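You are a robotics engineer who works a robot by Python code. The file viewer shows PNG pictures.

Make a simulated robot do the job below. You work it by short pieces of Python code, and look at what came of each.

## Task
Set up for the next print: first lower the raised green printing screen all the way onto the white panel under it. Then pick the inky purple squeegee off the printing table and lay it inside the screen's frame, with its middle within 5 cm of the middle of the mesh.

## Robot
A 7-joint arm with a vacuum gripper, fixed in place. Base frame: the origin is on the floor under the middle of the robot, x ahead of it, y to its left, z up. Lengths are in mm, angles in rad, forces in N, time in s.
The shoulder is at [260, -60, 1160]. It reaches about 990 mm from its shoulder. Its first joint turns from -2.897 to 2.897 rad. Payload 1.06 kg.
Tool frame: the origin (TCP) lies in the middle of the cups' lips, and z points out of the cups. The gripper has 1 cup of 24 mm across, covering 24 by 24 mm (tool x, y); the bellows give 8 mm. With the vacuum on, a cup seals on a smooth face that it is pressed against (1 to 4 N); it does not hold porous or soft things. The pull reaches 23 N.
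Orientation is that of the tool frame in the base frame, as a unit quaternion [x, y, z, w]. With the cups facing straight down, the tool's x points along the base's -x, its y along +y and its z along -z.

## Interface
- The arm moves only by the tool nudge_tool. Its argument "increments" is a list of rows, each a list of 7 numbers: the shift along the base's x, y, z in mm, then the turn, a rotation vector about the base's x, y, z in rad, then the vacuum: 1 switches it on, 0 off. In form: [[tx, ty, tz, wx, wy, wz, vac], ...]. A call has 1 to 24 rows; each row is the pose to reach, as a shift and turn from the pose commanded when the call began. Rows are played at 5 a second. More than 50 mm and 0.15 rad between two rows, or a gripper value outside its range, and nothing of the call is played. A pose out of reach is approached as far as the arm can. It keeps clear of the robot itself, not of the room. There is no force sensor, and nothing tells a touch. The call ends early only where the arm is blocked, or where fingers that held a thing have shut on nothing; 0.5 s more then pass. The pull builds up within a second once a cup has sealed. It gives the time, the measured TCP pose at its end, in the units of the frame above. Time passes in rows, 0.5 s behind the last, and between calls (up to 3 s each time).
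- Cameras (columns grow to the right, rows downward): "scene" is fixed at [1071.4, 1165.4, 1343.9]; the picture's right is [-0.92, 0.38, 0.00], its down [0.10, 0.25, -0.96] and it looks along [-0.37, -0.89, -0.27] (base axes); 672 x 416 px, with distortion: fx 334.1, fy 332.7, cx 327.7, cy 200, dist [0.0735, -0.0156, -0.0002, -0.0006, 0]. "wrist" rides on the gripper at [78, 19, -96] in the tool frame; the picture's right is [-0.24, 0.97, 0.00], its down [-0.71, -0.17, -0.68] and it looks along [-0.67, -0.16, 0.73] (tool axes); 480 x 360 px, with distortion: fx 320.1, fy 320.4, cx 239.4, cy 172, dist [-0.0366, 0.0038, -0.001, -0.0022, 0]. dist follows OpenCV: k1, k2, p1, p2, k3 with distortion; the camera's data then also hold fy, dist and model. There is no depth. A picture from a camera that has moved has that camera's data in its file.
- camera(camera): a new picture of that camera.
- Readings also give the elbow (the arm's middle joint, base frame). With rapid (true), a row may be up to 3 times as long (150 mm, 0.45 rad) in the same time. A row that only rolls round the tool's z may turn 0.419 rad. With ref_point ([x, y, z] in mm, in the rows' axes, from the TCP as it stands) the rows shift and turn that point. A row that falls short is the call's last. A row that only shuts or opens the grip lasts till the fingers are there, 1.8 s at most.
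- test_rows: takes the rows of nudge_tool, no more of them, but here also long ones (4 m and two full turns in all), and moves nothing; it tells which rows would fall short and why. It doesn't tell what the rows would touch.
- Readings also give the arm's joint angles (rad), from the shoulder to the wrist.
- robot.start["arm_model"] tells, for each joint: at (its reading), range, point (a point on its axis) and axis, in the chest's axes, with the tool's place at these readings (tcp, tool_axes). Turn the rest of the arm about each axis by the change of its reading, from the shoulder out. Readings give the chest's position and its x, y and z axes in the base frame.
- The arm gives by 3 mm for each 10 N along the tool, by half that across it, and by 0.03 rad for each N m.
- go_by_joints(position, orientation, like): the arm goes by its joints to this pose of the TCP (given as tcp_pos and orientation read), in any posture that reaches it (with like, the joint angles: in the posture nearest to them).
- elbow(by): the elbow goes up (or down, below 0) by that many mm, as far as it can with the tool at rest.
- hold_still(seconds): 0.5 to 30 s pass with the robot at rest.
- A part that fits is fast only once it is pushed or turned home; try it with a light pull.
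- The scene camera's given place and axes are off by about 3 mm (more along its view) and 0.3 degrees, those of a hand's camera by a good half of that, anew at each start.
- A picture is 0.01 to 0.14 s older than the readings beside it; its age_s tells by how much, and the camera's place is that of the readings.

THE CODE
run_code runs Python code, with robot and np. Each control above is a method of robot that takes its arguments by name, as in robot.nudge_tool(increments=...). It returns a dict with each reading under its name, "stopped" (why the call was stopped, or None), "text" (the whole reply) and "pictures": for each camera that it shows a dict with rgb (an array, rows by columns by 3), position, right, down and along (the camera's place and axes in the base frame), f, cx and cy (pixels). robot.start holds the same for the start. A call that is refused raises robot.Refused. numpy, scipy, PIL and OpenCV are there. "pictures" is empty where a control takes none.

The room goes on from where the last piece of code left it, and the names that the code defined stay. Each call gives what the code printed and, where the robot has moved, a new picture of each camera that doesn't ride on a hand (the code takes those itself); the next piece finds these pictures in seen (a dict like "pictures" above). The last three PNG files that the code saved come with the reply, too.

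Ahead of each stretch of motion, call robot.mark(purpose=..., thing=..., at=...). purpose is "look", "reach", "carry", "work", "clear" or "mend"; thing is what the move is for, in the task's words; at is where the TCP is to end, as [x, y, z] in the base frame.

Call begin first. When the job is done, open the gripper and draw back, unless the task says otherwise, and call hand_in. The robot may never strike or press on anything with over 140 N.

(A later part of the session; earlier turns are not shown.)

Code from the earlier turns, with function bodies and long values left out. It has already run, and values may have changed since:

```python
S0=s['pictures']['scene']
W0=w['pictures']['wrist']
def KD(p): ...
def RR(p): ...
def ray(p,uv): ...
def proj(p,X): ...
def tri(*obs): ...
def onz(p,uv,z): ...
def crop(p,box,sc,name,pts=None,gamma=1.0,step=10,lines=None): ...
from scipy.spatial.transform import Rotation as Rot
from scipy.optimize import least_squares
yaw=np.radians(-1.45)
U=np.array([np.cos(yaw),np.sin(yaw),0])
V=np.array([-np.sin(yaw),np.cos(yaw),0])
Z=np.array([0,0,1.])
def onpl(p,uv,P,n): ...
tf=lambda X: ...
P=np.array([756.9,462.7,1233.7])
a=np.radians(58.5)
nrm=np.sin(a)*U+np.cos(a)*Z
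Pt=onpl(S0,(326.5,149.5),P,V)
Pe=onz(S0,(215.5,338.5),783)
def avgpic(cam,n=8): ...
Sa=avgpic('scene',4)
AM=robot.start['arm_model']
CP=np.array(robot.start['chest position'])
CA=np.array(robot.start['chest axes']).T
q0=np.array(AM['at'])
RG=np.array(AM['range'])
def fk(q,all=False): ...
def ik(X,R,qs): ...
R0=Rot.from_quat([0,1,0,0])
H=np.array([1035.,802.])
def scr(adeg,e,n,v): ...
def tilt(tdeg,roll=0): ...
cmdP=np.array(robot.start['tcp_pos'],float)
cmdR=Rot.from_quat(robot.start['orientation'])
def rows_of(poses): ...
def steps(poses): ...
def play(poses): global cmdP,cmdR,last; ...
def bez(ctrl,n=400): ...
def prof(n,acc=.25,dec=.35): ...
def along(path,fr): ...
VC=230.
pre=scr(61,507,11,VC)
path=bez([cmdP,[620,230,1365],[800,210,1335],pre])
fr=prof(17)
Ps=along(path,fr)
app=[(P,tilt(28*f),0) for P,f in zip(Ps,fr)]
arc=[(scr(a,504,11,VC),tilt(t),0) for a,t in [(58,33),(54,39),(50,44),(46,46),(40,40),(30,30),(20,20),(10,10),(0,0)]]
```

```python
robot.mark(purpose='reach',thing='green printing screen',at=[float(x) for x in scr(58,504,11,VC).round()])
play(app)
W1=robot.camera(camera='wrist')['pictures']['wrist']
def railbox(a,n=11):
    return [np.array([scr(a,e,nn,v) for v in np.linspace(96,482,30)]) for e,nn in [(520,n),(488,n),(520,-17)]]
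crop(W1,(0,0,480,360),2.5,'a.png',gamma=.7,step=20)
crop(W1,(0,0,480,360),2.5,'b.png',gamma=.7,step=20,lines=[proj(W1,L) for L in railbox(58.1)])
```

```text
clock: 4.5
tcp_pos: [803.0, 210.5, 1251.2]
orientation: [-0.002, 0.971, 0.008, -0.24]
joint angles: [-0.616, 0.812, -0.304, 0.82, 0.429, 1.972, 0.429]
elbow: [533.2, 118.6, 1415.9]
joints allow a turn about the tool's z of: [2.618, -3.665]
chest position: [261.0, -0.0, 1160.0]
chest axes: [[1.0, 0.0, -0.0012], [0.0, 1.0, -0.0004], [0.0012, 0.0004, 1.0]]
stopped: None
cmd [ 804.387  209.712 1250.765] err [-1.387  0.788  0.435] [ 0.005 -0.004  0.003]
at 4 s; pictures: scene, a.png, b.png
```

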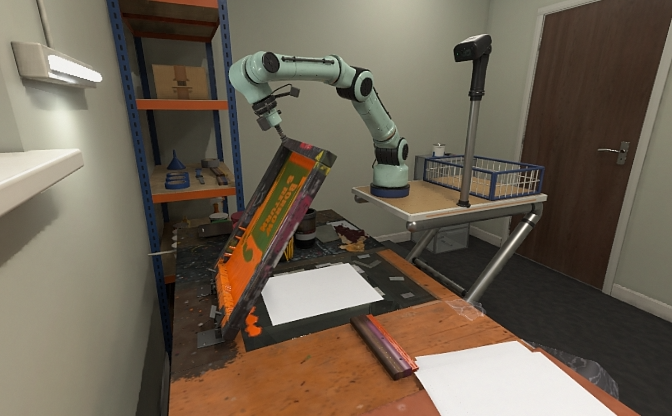

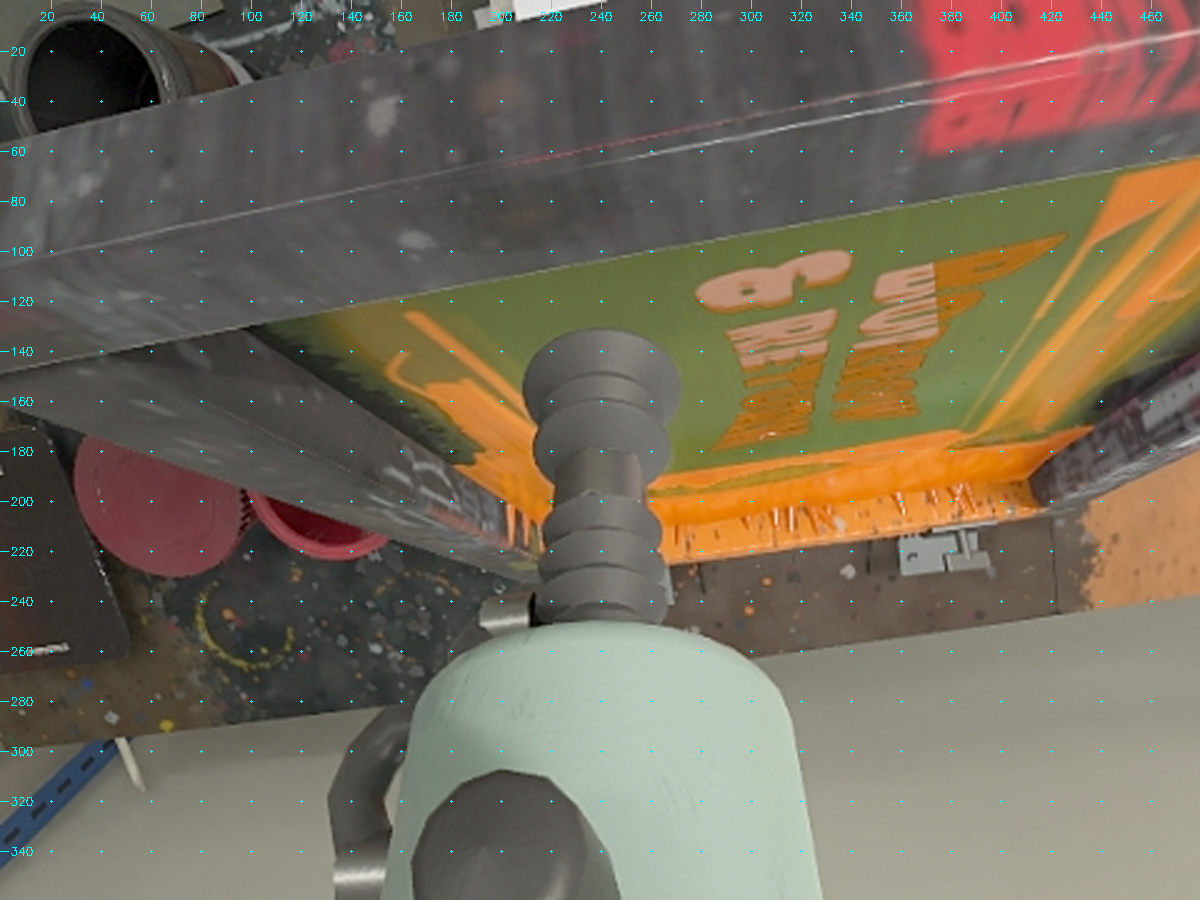

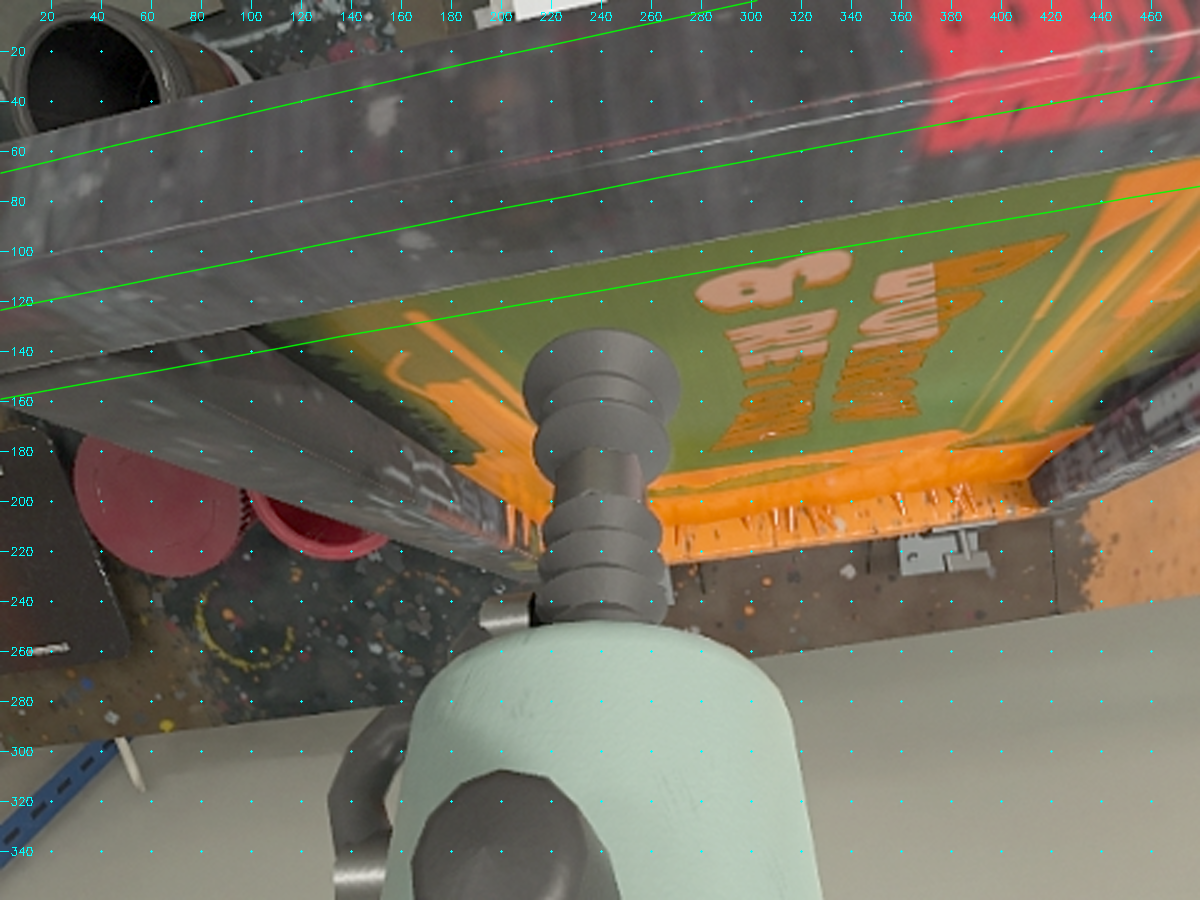

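```python
S1=seen['scene']
print('TCP in scene',proj(S0,robot.start['tcp_pos']),proj(S1,last['tcp_pos']))
Rt=Rot.from_quat(last['orientation']);th=np.linspace(0,2*np.pi,60)
circ=np.array(last['tcp_pos'])+Rt.apply(np.c_[12*np.cos(th),12*np.sin(th),0*th])
crop(W1,(190,110,290,200),10,'a.png',gamma=.7,step=5,lines=[proj(W1,circ)])
crop(W1,(320,170,460,260),9,'b.png',gamma=.7,step=5)
crop(S1,(250,105,340,175),13,'c.png',gamma=.7,step=5,lines=[proj(S1,circ)])
for n,uvs,wuv in [('under',[(20,51.5),(100,33),(180,14.5)],[(370,270.3),(400,267.3)]),('top',[(60,94),(200,68),(300,48.5),(400,31.5)],[(340,289.3),(400,282.5)])]:
    for uv in uvs:
        o,d=ray(W1,uv);o2,d2=ray(W0,wuv[0])
        A=np.array([tf(d)[[0,2]],-tf(d2)[[0,2]]]).T;t=np.linalg.solve(A,tf(o2-o)[[0,2]])
        print(n,tf(o+t[0]*d))
```

```text
TCP in scene [[438.284  86.485]] [[287.197 140.1  ]]
under [ 740.424  137.481 1232.444]
under [ 740.788  176.517 1232.253]
under [ 740.895  212.307 1232.196]
top [ 763.004  160.834 1248.215]
top [ 764.158  219.118 1247.667]
top [ 764.318  256.692 1247.591]
top [ 765.038  291.947 1247.249]
at 4 s; pictures: a.png, b.png, c.png
```

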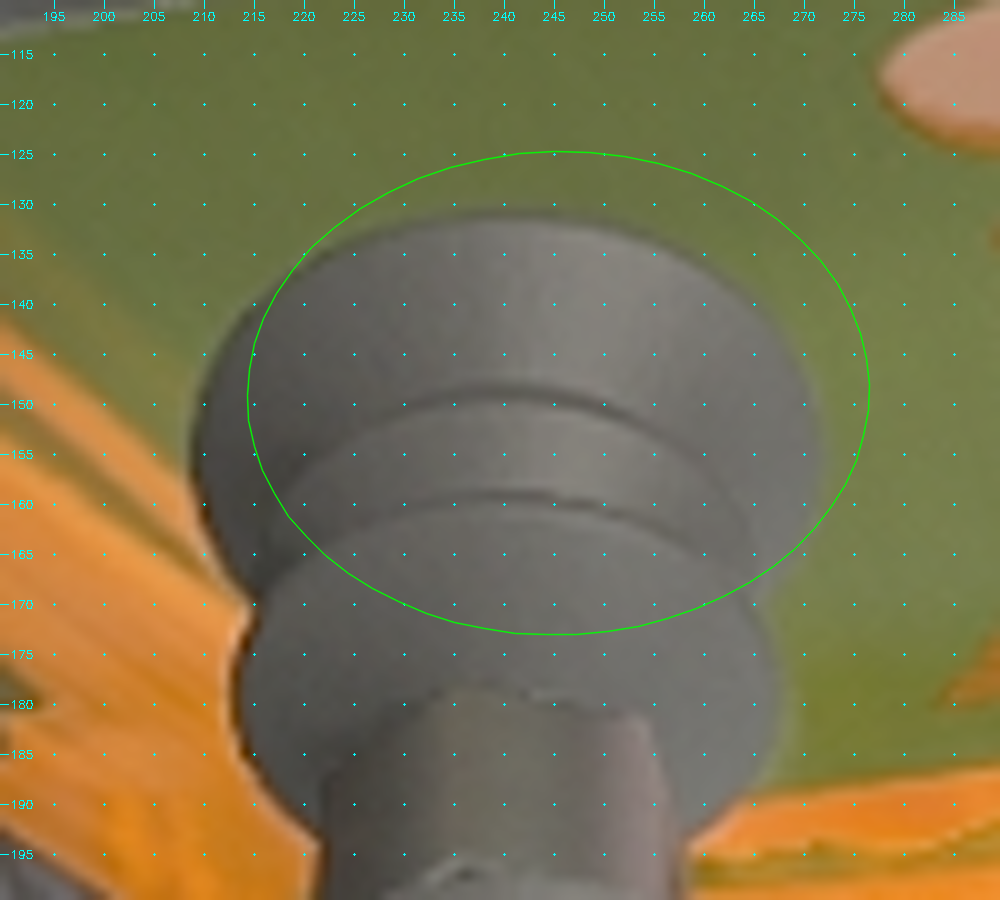

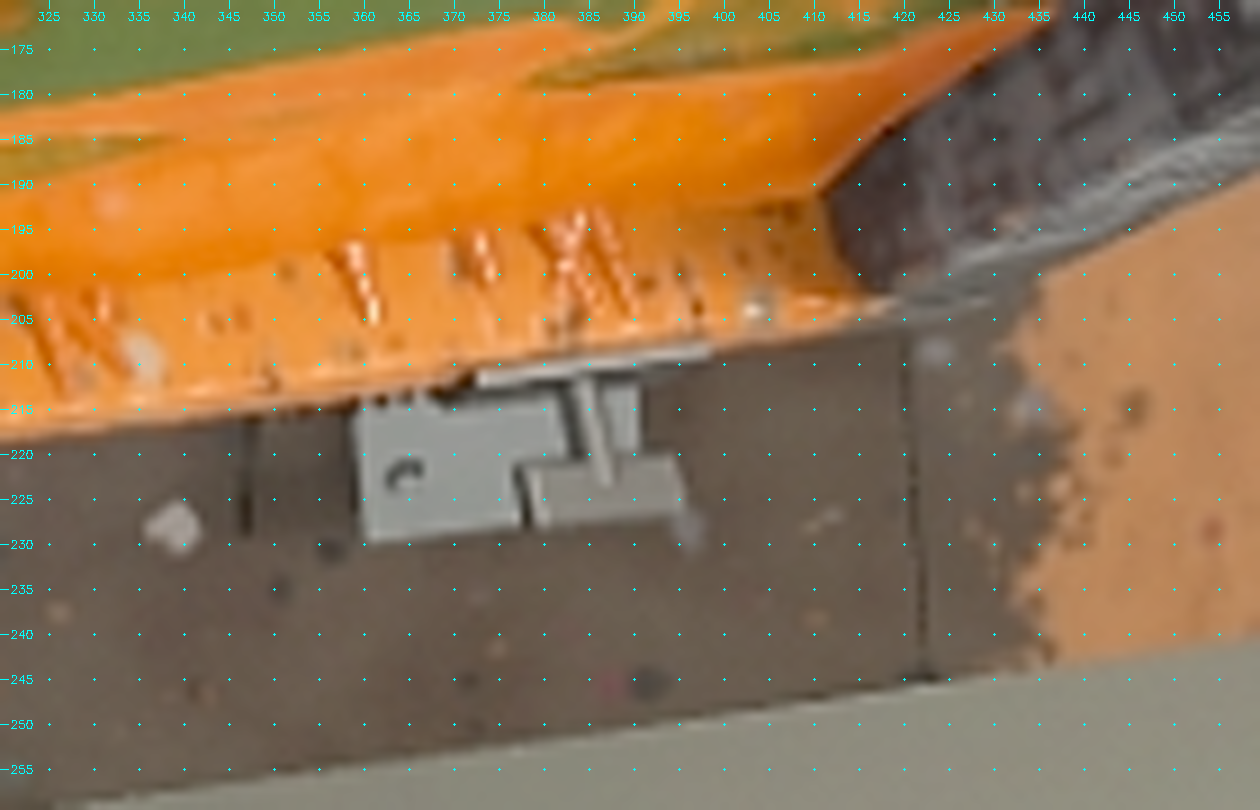

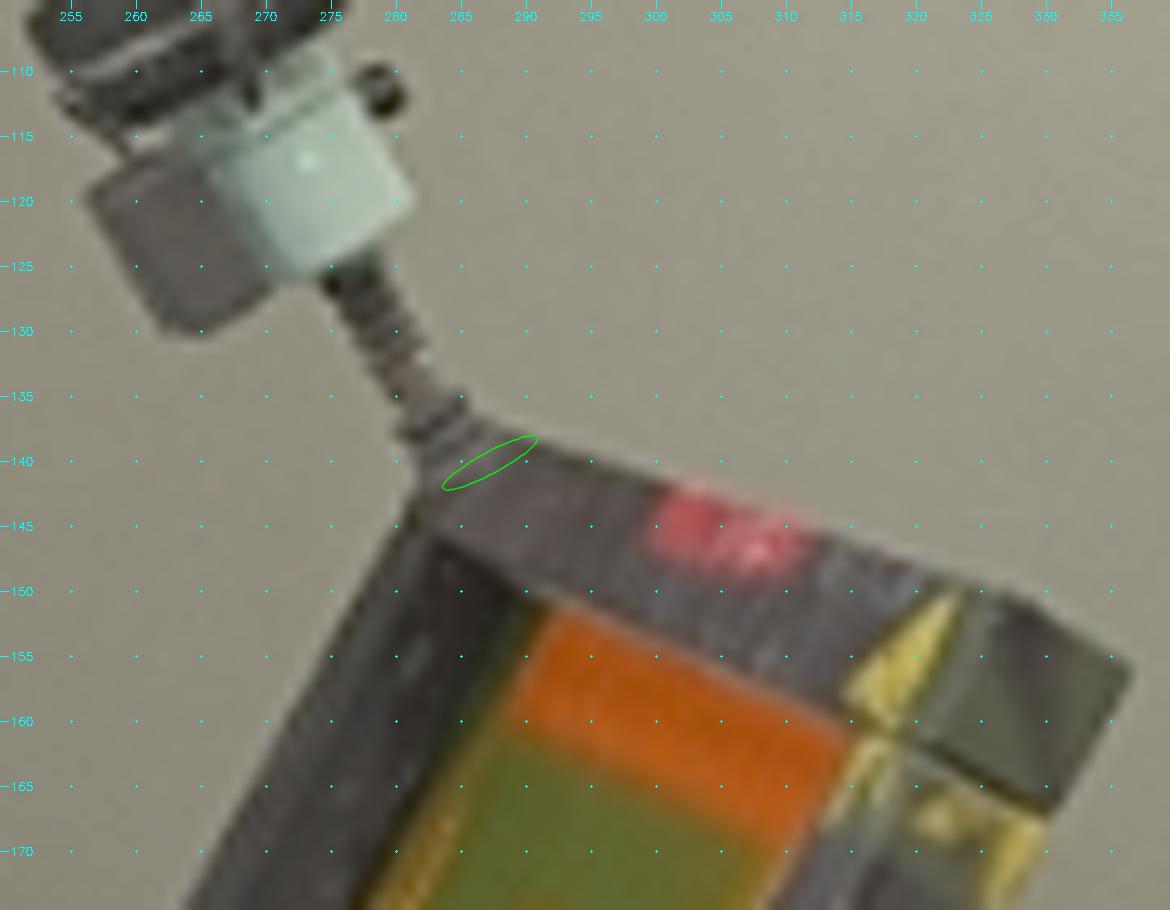

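```python
def corr(p,x):
    q=dict(p);R=RR(p);u_,_,vt=np.linalg.svd(R);R=u_@vt
    q['position']=np.array(p['position'])+R.T@x[:3]
    R2=Rot.from_rotvec(x[3:6]).as_matrix()@R
    q['right'],q['down'],q['along']=R2;return q
pics={'S':S0,'W0':W0,'W1':W1}
tcp1=np.array(last['tcp_pos'])
PT={'p1':{'S':(348.3,262.5),'W0':(215.5,69.2)},'p2':{'S':(383.8,298.6),'W0':(326.3,47)},'p3':{'S':(272.5,325.3),'W0':(329.5,158)},
'fr_under':{'S':(336.7,156.3),'W0':(425,265)},'mat':{'S':(246,351.3),'W0':(353,173.5)},'spot':{'S':(338,337.5),'W0':(370,111.3)},'green':{'S':(308,356.5),'W0':(381,136)},
'screw2':{'S':(400.5,358.6),'W0':(435,73.7)},'screw1':{'S':(382.4,337.7),'W0':(402.3,79.8)},
'plate':{'S':(195.8,332.3),'W1':(360.3,229.8)},'blob':{'S':(200.2,323.9),'W1':(338.8,228)},'wing':{'S':(212.8,311),'W1':(387,224.5)},
'dot':{'W0':(367.3,192.3),'W1':(445.5,215)}}
FIX=[('S',np.array(robot.start['tcp_pos']),(435.8,85.3),.5),('S',tcp1,(285,139.2),.8),('W1',tcp1,proj(W1,tcp1)[0]+[-5.3,5.5],1.)]
TAB=['mat','spot','green','blob','dot']
def BA():
    names=list(PT);wn=[k for k in pics if k!='S']
    X0=np.array([tri(*[(pics[k],uv) for k,uv in PT[n].items()])[0] for n in names])
    def cams(x):
        c={'S':corr(S0,x[:6])}
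        for i,k in enumerate(wn): c[k]=corr(pics[k],x[6:12]+x[13+6*i:19+6*i])
        return c
    m=13+6*len(wn)
    def f(x):
        c=cams(x);X=x[m:].reshape(-1,3)
        r=[x[:3]/[3,3,5],x[3:6]/.005,x[6:9]/[1.8,1.8,3],x[9:12]/.003]
        for i in range(len(wn)): r+=[x[13+6*i:16+6*i]/.4,x[16+6*i:19+6*i]/.0012]
        for n,Xi in zip(names,X):
            for k,uv in PT[n].items(): r.append((proj(c[k],Xi)[0]-uv)/.45)
            if n in TAB: r.append([(Xi[2]-x[12])/.5])
        for k,Xi,uv,s in FIX: r.append((proj(c[k],Xi)[0]-uv)/s)
        return np.concatenate(r)
    x0=np.r_[np.zeros(12),780,np.zeros(m-13),X0.ravel()]
    s=least_squares(f,x0,x_scale='jac',loss='soft_l1')
    print('cost',s.cost,'n',len(s.fun),'scene',s.x[:3],np.degrees(s.x[3:6]),'wrist',s.x[6:9],np.degrees(s.x[9:12]),'table',s.x[12])
    Xs=dict(zip(names,s.x[m:].reshape(-1,3)))
    for n in names: print(n,Xs[n],tf(Xs[n]))
    return s.x,cams(s.x),Xs
xb,C,Xs=BA()
print('yaw',np.degrees(np.arctan2(*(Xs['p3']-Xs['p2'])[[1,0]])),np.degrees(np.arctan2(*(Xs['p2']-Xs['p1'])[[0,1]])))
P=Xs['fr_under']
for n,uv in [('under tip',(336.7,156.3)),('top tip',(326.5,149.5)),('under joint',(330.2,167.3)),('top joint',(319.5,161.3)),('under joint2',(239.8,328.3)),('under end',(232.5,340.5)),('top end',(222,337))]:
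    print(n,tf(onpl(C['S'],uv,P,V)))
Pe=onz(C['S'],(215.5,338.3),Xs['plate'][2])
for uv in [(215.5,338.3),(221.5,337.5),(214.5,329.5),(221,328.5),(218,331.5)]: print('ear',tf(onpl(C['S'],uv,Pe,V)))
def edge(p,uv,p2,uv2):
    o,d=ray(p,uv);o2,d2=ray(p2,uv2)
    A=np.array([tf(d)[[0,2]],-tf(d2)[[0,2]]]).T;t=np.linalg.solve(A,tf(o2-o)[[0,2]]);return tf(o+t[0]*d)
for n,uvs,k,wuv in [('under',[(20,51.5),(100,33),(180,14.5)],'W0',(370,270.3)),('top',[(60,94),(200,68),(300,48.5),(400,31.5)],'W0',(340,289.3)),('topS',[(200,68),(300,48.5)],'S',(301.5,141.6)),('innerS',[(100,130.5),(300,95),(470,63)],'S',(300,154))]:
    for uv in uvs: print(n,edge(C['W1'],uv,C[k],wuv))
```

```text
cost 5.158896541602251 n 87 scene [ 0.814  0.591 -1.794] [ 0.144 -0.269 -0.206] wrist [ 1.948 -2.09   1.391] [0.035 0.053 0.049] table 777.846911745609
p1 [559.358 145.337 779.956] [555.502 159.445 779.956]
p2 [566.848 404.245 779.722] [556.437 418.46  779.722]
p3 [906.796 394.662 777.893] [896.519 417.482 777.893]
fr_under [ 752.637  463.232 1232.131] [ 740.674  482.129 1232.131]
mat [987.662 463.771 777.843] [975.611 488.615 777.843]
spot [766.795 507.487 777.878] [753.707 526.728 777.878]
green [858.113 540.308 777.94 ] [844.166 561.85  777.94 ]
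screw2 [679.35  648.831 799.864] [662.714 665.814 799.864]
screw1 [678.876 574.06  798.966] [664.132 591.055 798.966]
plate [1091.762  347.681  781.175] [1082.614  375.196  781.175]
blob [1081.697  307.946  777.743] [1073.558  335.219  777.743]
wing [1050.653  378.811  851.454] [1040.731  405.276  851.454]
dot [1088.886  510.485  777.83 ] [1075.619  537.875  777.83 ]
yaw -1.6147084638016598 1.6570165016340177
under tip [ 740.711  482.129 1232.176]
top tip [ 765.96   482.129 1249.062]
under joint [ 756.912  482.129 1207.469]
top joint [ 783.15   482.129 1223.064]
under joint2 [985.17  482.129 838.492]
under end [1003.307  482.129  810.956]
top end [1025.447  482.129  827.126]
ear [1039.254  417.559  781.175]
ear [1025.254  417.559  779.206]
ear [1039.72   417.559  806.527]
ear [1024.633  417.559  804.977]
ear [1032.139  417.559  798.58 ]
under [ 739.259  139.714 1230.742]
under [ 739.602  178.684 1230.561]
under [ 739.691  214.39  1230.514]
top [ 761.774  163.121 1246.567]
top [ 762.884  221.236 1246.04 ]
top [ 763.017  258.663 1245.977]
top [ 763.71   293.754 1245.648]
topS [ 763.015  221.593 1247.784]
topS [ 763.154  258.483 1247.832]
innerS [ 780.314  159.444 1218.815]
innerS [ 780.782  258.56  1219.039]
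innerS [ 779.894  332.519 1218.614]
at 4 s; pictures: none, as the robot has not moved
```

```python
H=np.array([1032.,798.5]);E=505.;N=9.7
aa=[60.6,59.6,58.6,57.5,56.1,54.4,52.5,50.5,48.5,46.5,44.6,43,41.8,41]
tt=[28.7,30,31.5,33.2,35.3,37.8,40.3,42.6,44.3,45,44.5,43.2,42,41.2]
ee=[506,505,504,504,504,504.3,504.6,505,505,505,505,505,505,505]
st1=[(scr(a,e,N,VC),tilt(t),1 if i>0 else 0) for i,(a,t,e) in enumerate(zip(aa,tt,ee))]
print(steps(st1))
tr=robot.test_rows(increments=rows_of(st1))['text'];print(tr)
if 'every row is in reach' in tr:
    robot.mark(purpose='work',thing='green printing screen',at=[float(x) for x in scr(0,E,N,VC).round()])
    play(st1)
    W2=robot.camera(camera='wrist')['pictures']['wrist'];S2=robot.camera(camera='scene')['pictures']['scene']
    cw=lambda p:corr(p,xb[6:12]);cs=lambda p:corr(p,xb[:6])
    def railbox(a):
        return [np.array([scr(a,e,nn,v) for v in np.linspace(100,482,30)]) for e,nn in [(522,N),(489,N),(522,-19)]]
    def sidebox(a):
        return [np.array([scr(a,e,nn,482) for e,nn in [(522,N),(522,-19),(25,-19),(25,N),(522,N)]])]
    crop(W2,(0,0,480,360),2.5,'a.png',gamma=.7,step=20,lines=[proj(cw(W2),L) for L in railbox(41)])
    crop(S2,(190,110,400,360),4.5,'b.png',gamma=.7,lines=[proj(cs(S2),L) for L in railbox(41)[:1]+sidebox(41)])
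```

```text
(array([ 9.5,  8.9,  8.8,  9.7, 12.3, 15. , 16.7, 17.6, 17.6, 17.6, 16.7,
       14.1, 10.6,  7.1]), array([0.012, 0.023, 0.026, 0.03 , 0.037, 0.044, 0.044, 0.04 , 0.03 ,
       0.012, 0.009, 0.023, 0.021, 0.014]))
every row is in reach
clock: 7.8
tcp_pos: [661.7, 214.0, 1138.8]
orientation: [0.0, 0.936, 0.007, -0.352]
joint angles: [-0.778, 0.665, -0.309, 1.485, 0.508, 1.689, 0.353]
elbow: [472.3, 131.3, 1460.7]
joints allow a turn about the tool's z of: [2.967, -4.887]
chest position: [261.0, 0.3, 1159.3]
chest axes: [[1.0, 0.0, -0.0014], [0.0, 1.0, -0.0003], [0.0014, 0.0003, 1.0]]
stopped: None
cmd [ 662.845  213.295 1137.13 ] err [-1.145  0.705  1.67 ] [-0.004  0.001  0.001]
at 8 s; pictures: scene, a.png, b.png
```

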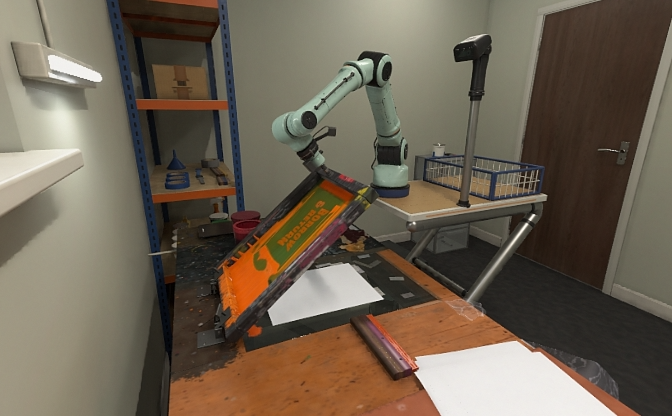

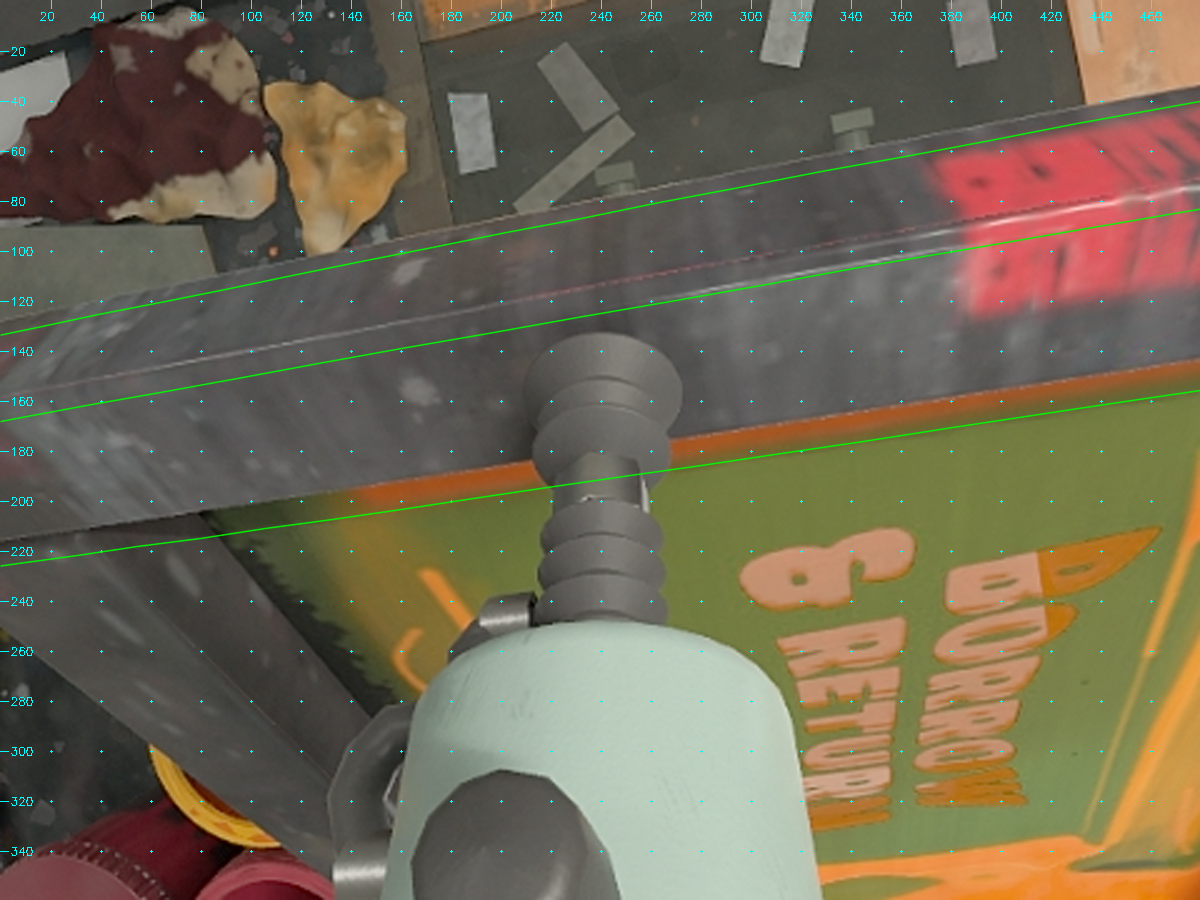

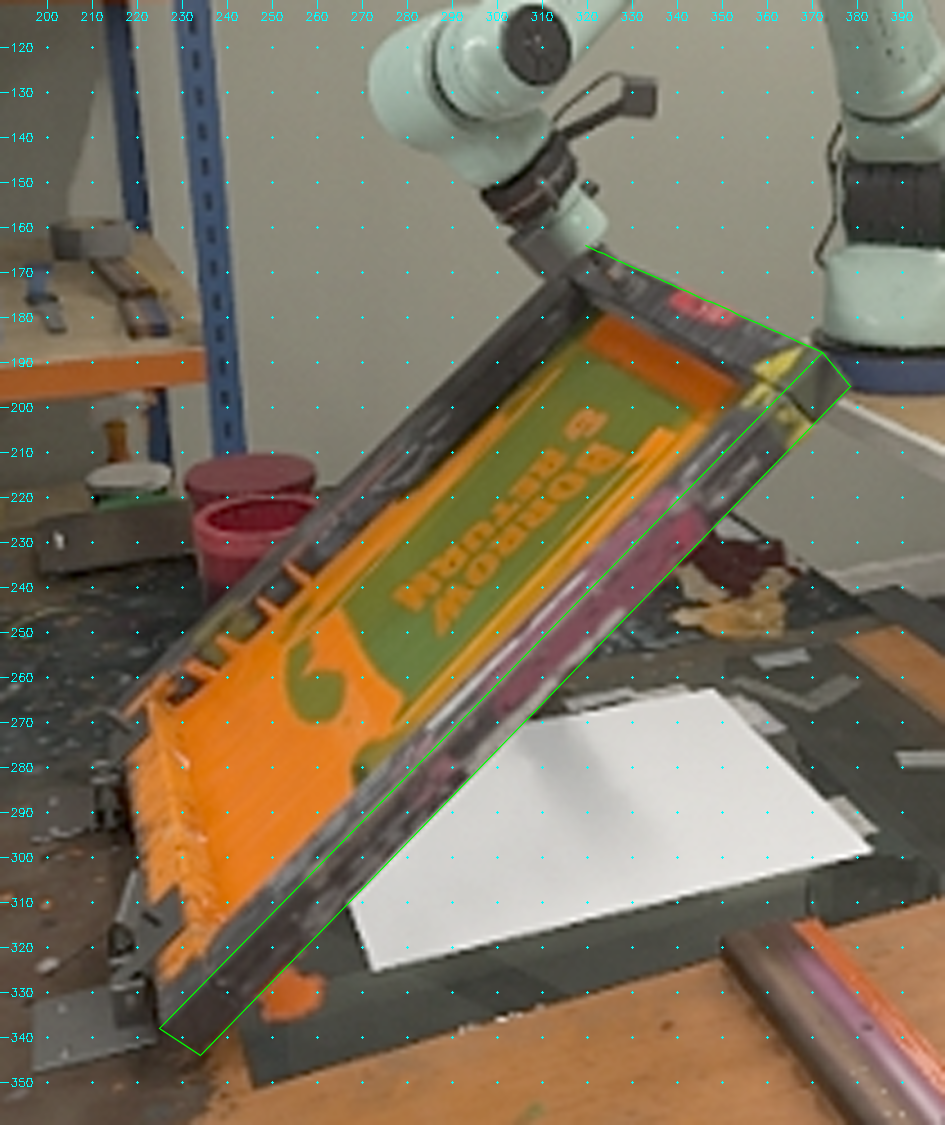

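```python
crop(S2,(195,300,260,355),15,'a.png',gamma=.55,step=5,lines=[proj(cs(S2),L) for L in sidebox(41)])
crop(S0,(195,300,260,355),15,'b.png',gamma=.55,step=5,lines=[proj(cs(S2),L) for L in sidebox(58)])
crop(S2,(335,170,395,220),15,'c.png',gamma=.7,step=5,pts=proj(cs(S2),sidebox(41)[0][:2]))
```

```text
at 8 s; pictures: a.png, b.png, c.png
```

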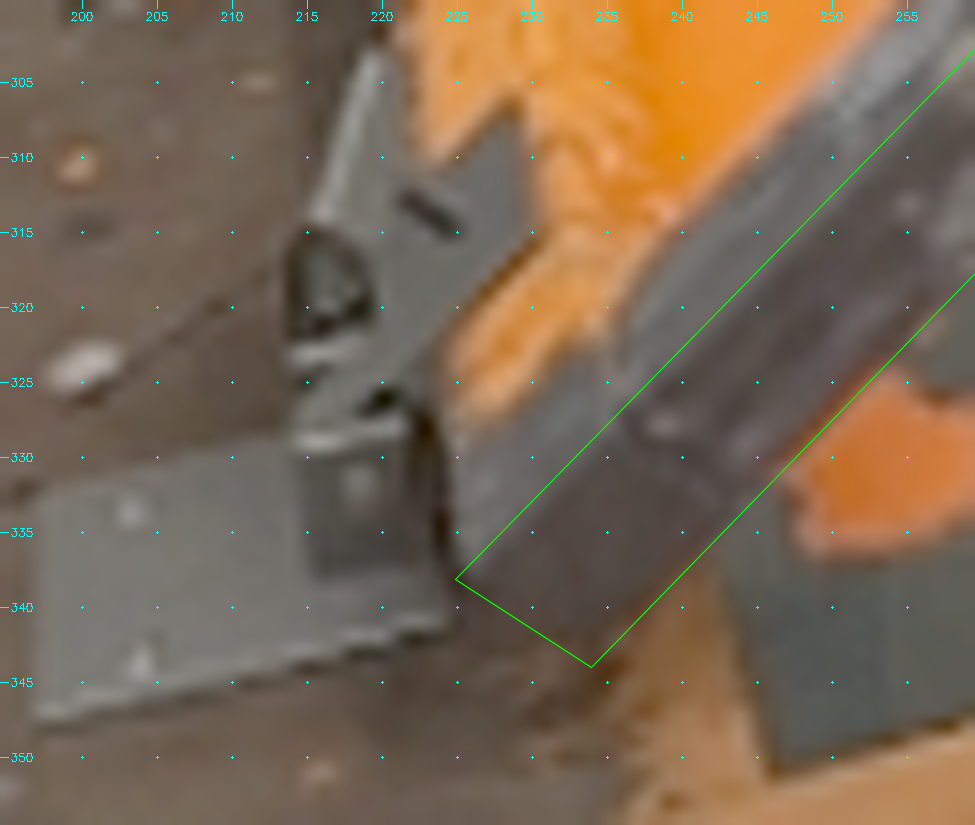

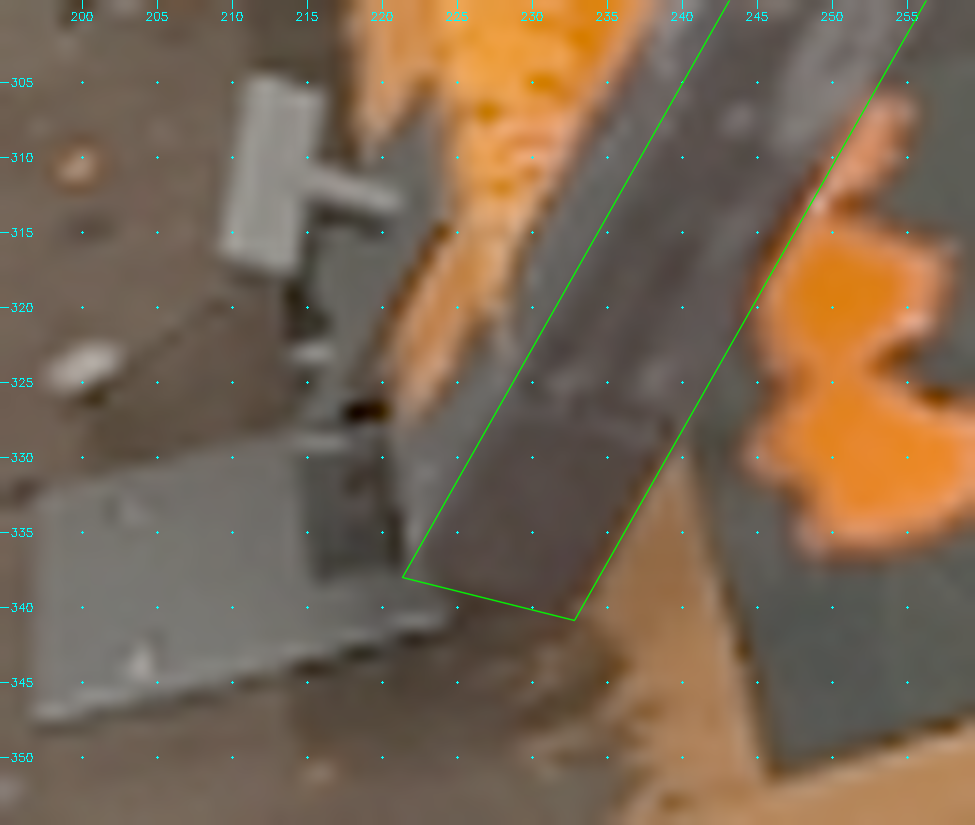

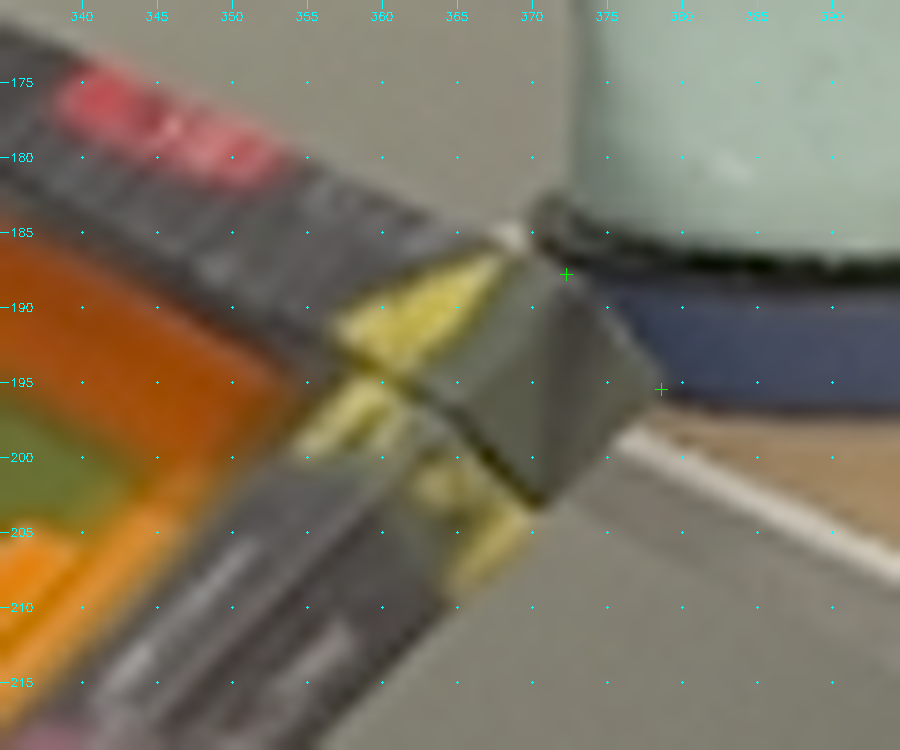

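```python
fr=prof(23,.18,.45);aa=41+(-0.4-41)*fr
st2=[(scr(a,E+min(1.,3*f),N,VC),tilt(max(a,0)),1) for a,f in zip(aa,fr)]
print(steps(st2))
tr=robot.test_rows(increments=rows_of(st2))['text'];print(tr)
if 'every row is in reach' in tr:
    robot.mark(purpose='work',thing='green printing screen',at=[float(x) for x in st2[-1][0].round()])
    play(st2)
    W3=robot.camera(camera='wrist')['pictures']['wrist'];S3=robot.camera(camera='scene')['pictures']['scene']
    crop(W3,(0,0,480,360),2.5,'a.png',gamma=.7,step=20,lines=[proj(cw(W3),L[:22]) for L in railbox(0)])
    crop(S3,(190,200,450,370),5,'b.png',gamma=.7,pts=proj(cs(S3),sidebox(0)[0]))
```

```text
(array([ 2.9,  8.5, 14.1, 19.7, 23.1, 23.2, 23.2, 23.2, 23.2, 23.2, 23.2,
       23.2, 23.1, 21.3, 19. , 16.8, 14.6, 12.3, 10.1,  7.8,  5.6,  3.3,
        1.1]), array([0.009, 0.017, 0.028, 0.039, 0.046, 0.046, 0.046, 0.046, 0.046,
       0.046, 0.046, 0.046, 0.046, 0.042, 0.038, 0.033, 0.029, 0.024,
       0.02 , 0.015, 0.011, 0.002, 0.   ]))
every row is in reach
clock: 12.5
tcp_pos: [530.7, 215.3, 811.0]
orientation: [0.001, 1.0, 0.0, -0.001]
joint angles: [-1.031, 0.951, -0.133, 2.1, 0.843, 0.145, 0.117]
elbow: [448.3, 246.9, 1367.3]
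joints allow a turn about the tool's z of: [3.316, -5.236]
chest position: [259.9, 0.2, 1158.5]
chest axes: [[1.0, 0.0, -0.0006], [0.0, 1.0, -0.0003], [0.0006, 0.0003, 1.0]]
stopped: None
cmd [531.596 216.618 804.667] err [-0.896 -1.318  6.333] [ 0.     0.002 -0.002]
at 13 s; pictures: scene, a.png, b.png
```

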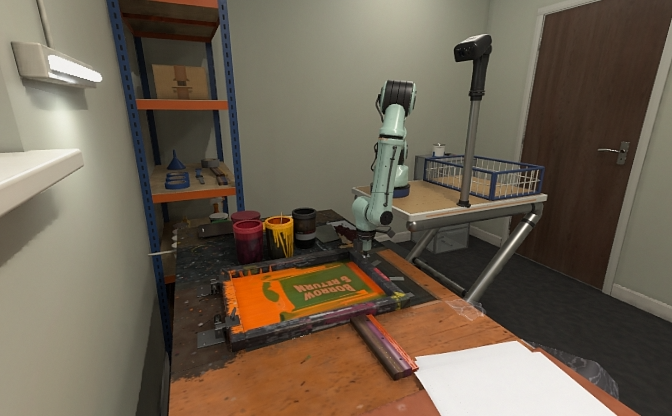

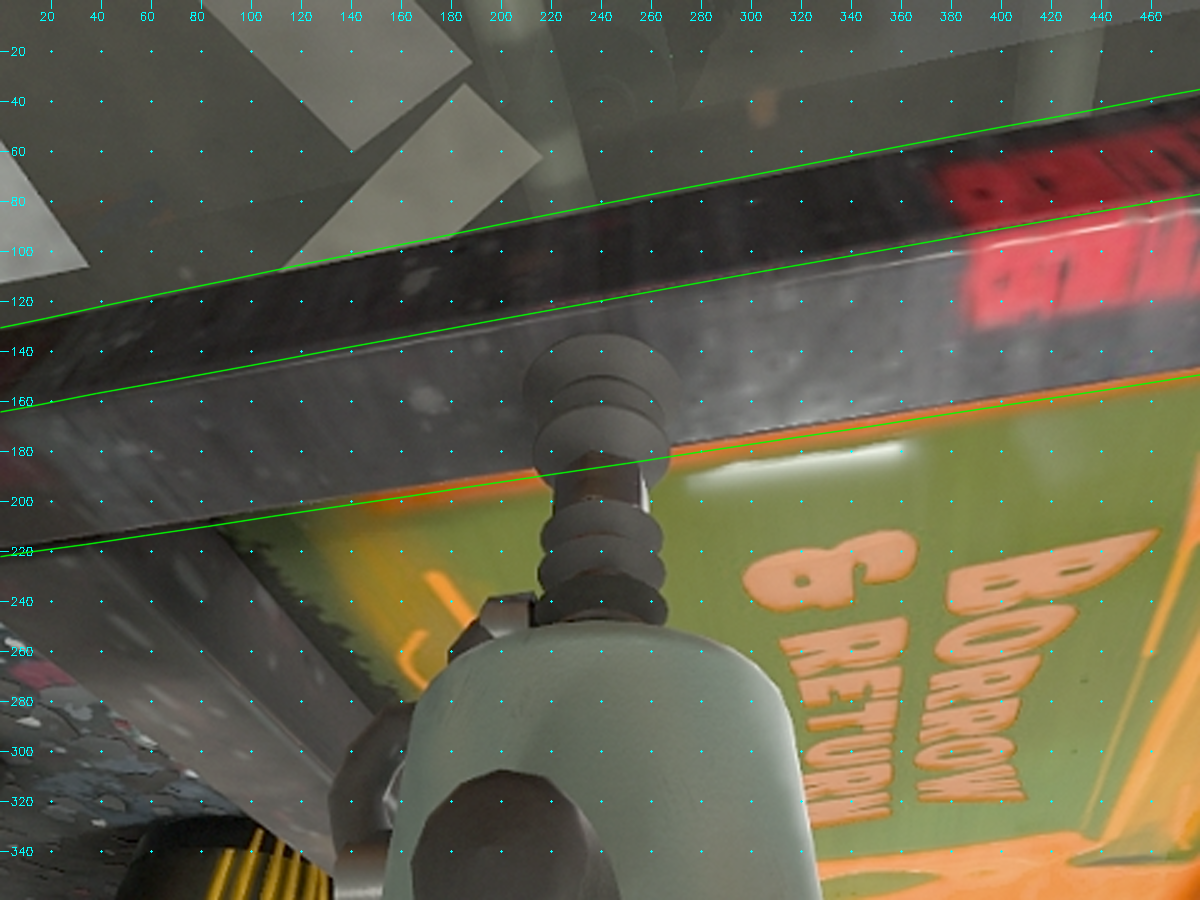

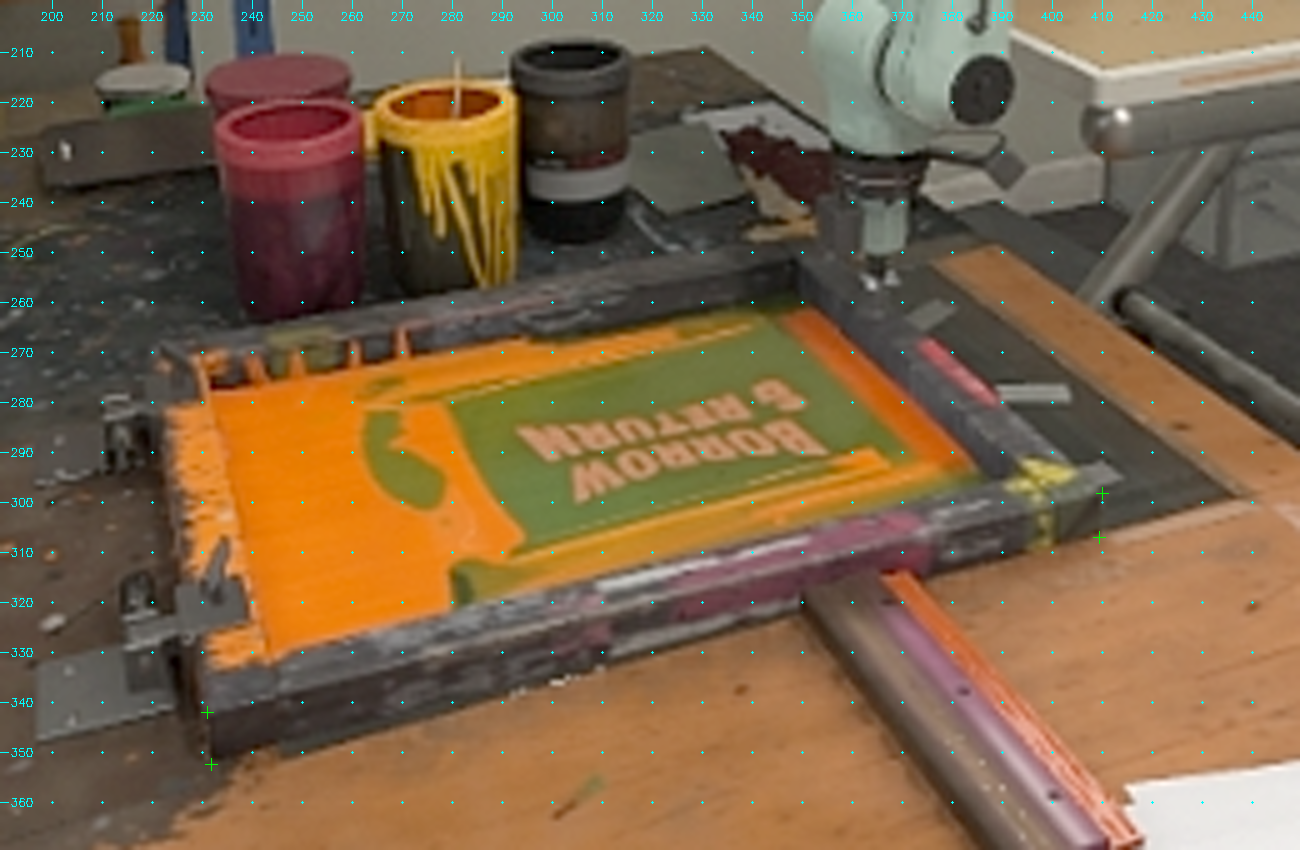

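```python
for n,a,b in [('sq_blade1',(371.5,313.8),(357.5,76)),('sq_blade2',(418.5,367.5),(447,58.5)),('h_front1',(365.5,314.8),(357.7,85)),('h_front2',(411,367.8),(447.3,67)),
 ('sq_h1',(350.5,317.5),(357.5,100.5)),('sq_h2',(393.5,374),(444,83.3))]:
    X,r=tri((C['S'],a),(C['W0'],b));print(n,tf(X),r)
for uv in [(349.5,251.3),(390.5,294.5),(243.5,331.5),(230,272)]: print('inner top corner',tf(onz(C['S'],uv,811)))
crop(S3,(375,345,425,388),22,'a.png',gamma=.7,step=5)
```

```text
sq_blade1 [636.799 487.11  791.325] [array([0., 0.]), array([-0.,  0.])]
sq_blade2 [634.26  692.068 790.019] [array([-0.2, -0.1]), array([ 0.1, -0.1])]
h_front1 [657.543 488.163 794.78 ] [array([-0.5, -0.2]), array([ 0.3, -0.5])]
h_front2 [653.618 693.239 796.007] [array([0.3, 0.1]), array([-0.2,  0.2])]
sq_h1 [701.068 487.835 796.649] [array([-0.1, -0. ]), array([ 0. , -0.1])]
sq_h2 [697.291 694.434 795.299] [array([0.5, 0.2]), array([-0.3,  0.4])]
inner top corner [538.267 132.568 811.   ]
inner top corner [554.354 449.32  811.   ]
inner top corner [975.314 459.25  811.   ]
inner top corner [975.382 132.998 811.   ]
at 13 s; pictures: a.png
```

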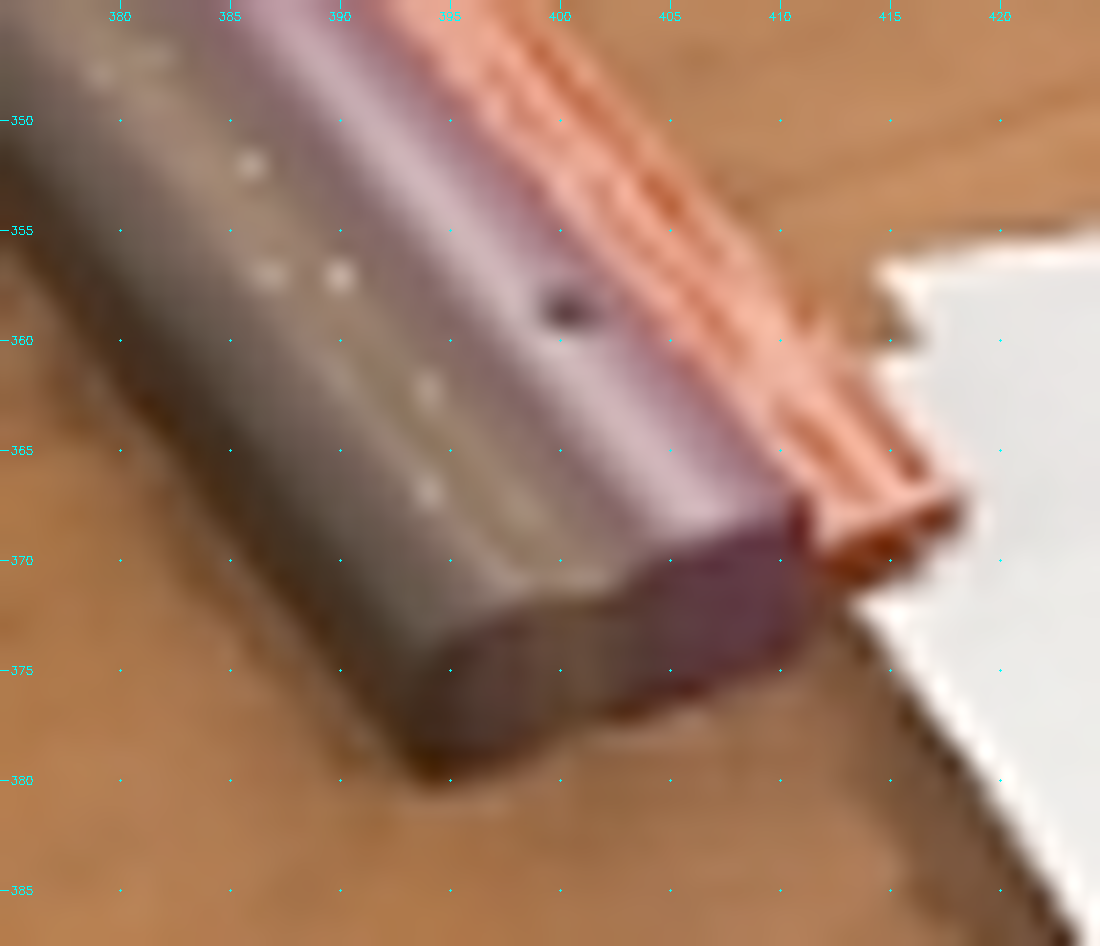

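```python
T=lambda u,v,z:u*U+v*V+z*Z
p0=cmdP.copy()
rel=[(p0,R0,0),(p0+[0,0,3],R0,0),(p0+[0,0,7],R0,0)]
hov=T(675,602,832)
path=bez([p0+[0,0,7],p0+[0,0,120],hov+[-10,-30,100],hov])
mv=rel+[(P,R0,0) for P in along(path,prof(15,.25,.35))]
print(np.array([m[0] for m in mv]).round());print(steps(mv))
tr=robot.test_rows(increments=rows_of(mv))['text'];print(tr)
if 'every row is in reach' in tr:
    robot.mark(purpose='reach',thing='inky purple squeegee',at=[float(x) for x in T(675,602,796).round()])
    play(mv)
    W4=robot.camera(camera='wrist')['pictures']['wrist'];S4=robot.camera(camera='scene')['pictures']['scene']
    ring=T(675,602,797)+np.c_[12*np.cos(th),12*np.sin(th),0*th]
    crop(W4,(0,0,480,360),2.5,'a.png',gamma=.8,step=20,lines=[proj(cw(W4),ring)])
    crop(S4,(190,230,450,400),5,'b.png',gamma=.7)
```

```text
[[532. 217. 805.]
 [532. 217. 808.]
 [532. 217. 812.]
 [532. 217. 818.]
 [534. 222. 834.]
 [541. 239. 857.]
 [555. 271. 877.]
 [572. 309. 890.]
 [589. 349. 898.]
 [607. 389. 902.]
 [624. 429. 901.]
 [642. 469. 897.]
 [658. 508. 889.]
 [672. 541. 876.]
 [682. 564. 861.]
 [687. 578. 847.]
 [690. 583. 836.]
 [690. 585. 832.]]
(array([ 0. ,  3. ,  4. ,  5.9, 17.6, 29.1, 40.5, 43.8, 43.9, 43.9, 43.9,
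       43.9, 43.6, 37.5, 29.1, 20.8, 12.4,  4.1]), array([0., 0., 0., 0., 0., 0., 0., 0., 0., 0., 0., 0., 0., 0., 0., 0., 0.,
       0.]))
every row is in reach
clock: 17.1
tcp_pos: [689.0, 584.9, 833.9]
orientation: [0.002, 1.0, -0.001, -0.002]
joint angles: [-1.105, 1.635, -0.325, 0.218, 0.337, 1.302, 1.037]
elbow: [456.2, 301.4, 1097.1]
joints allow a turn about the tool's z of: [1.92, -4.014]
chest position: [261.3, 1.2, 1160.0]
chest axes: [[1.0, 0.0, -0.0011], [0.0, 1.0, -0.0011], [0.0011, 0.0011, 1.0]]
stopped: None
cmd [690.017 584.727 832.   ] err [-1.017  0.173  1.9  ] [-0.002  0.004 -0.004]
at 17 s; pictures: scene, a.png, b.png
```

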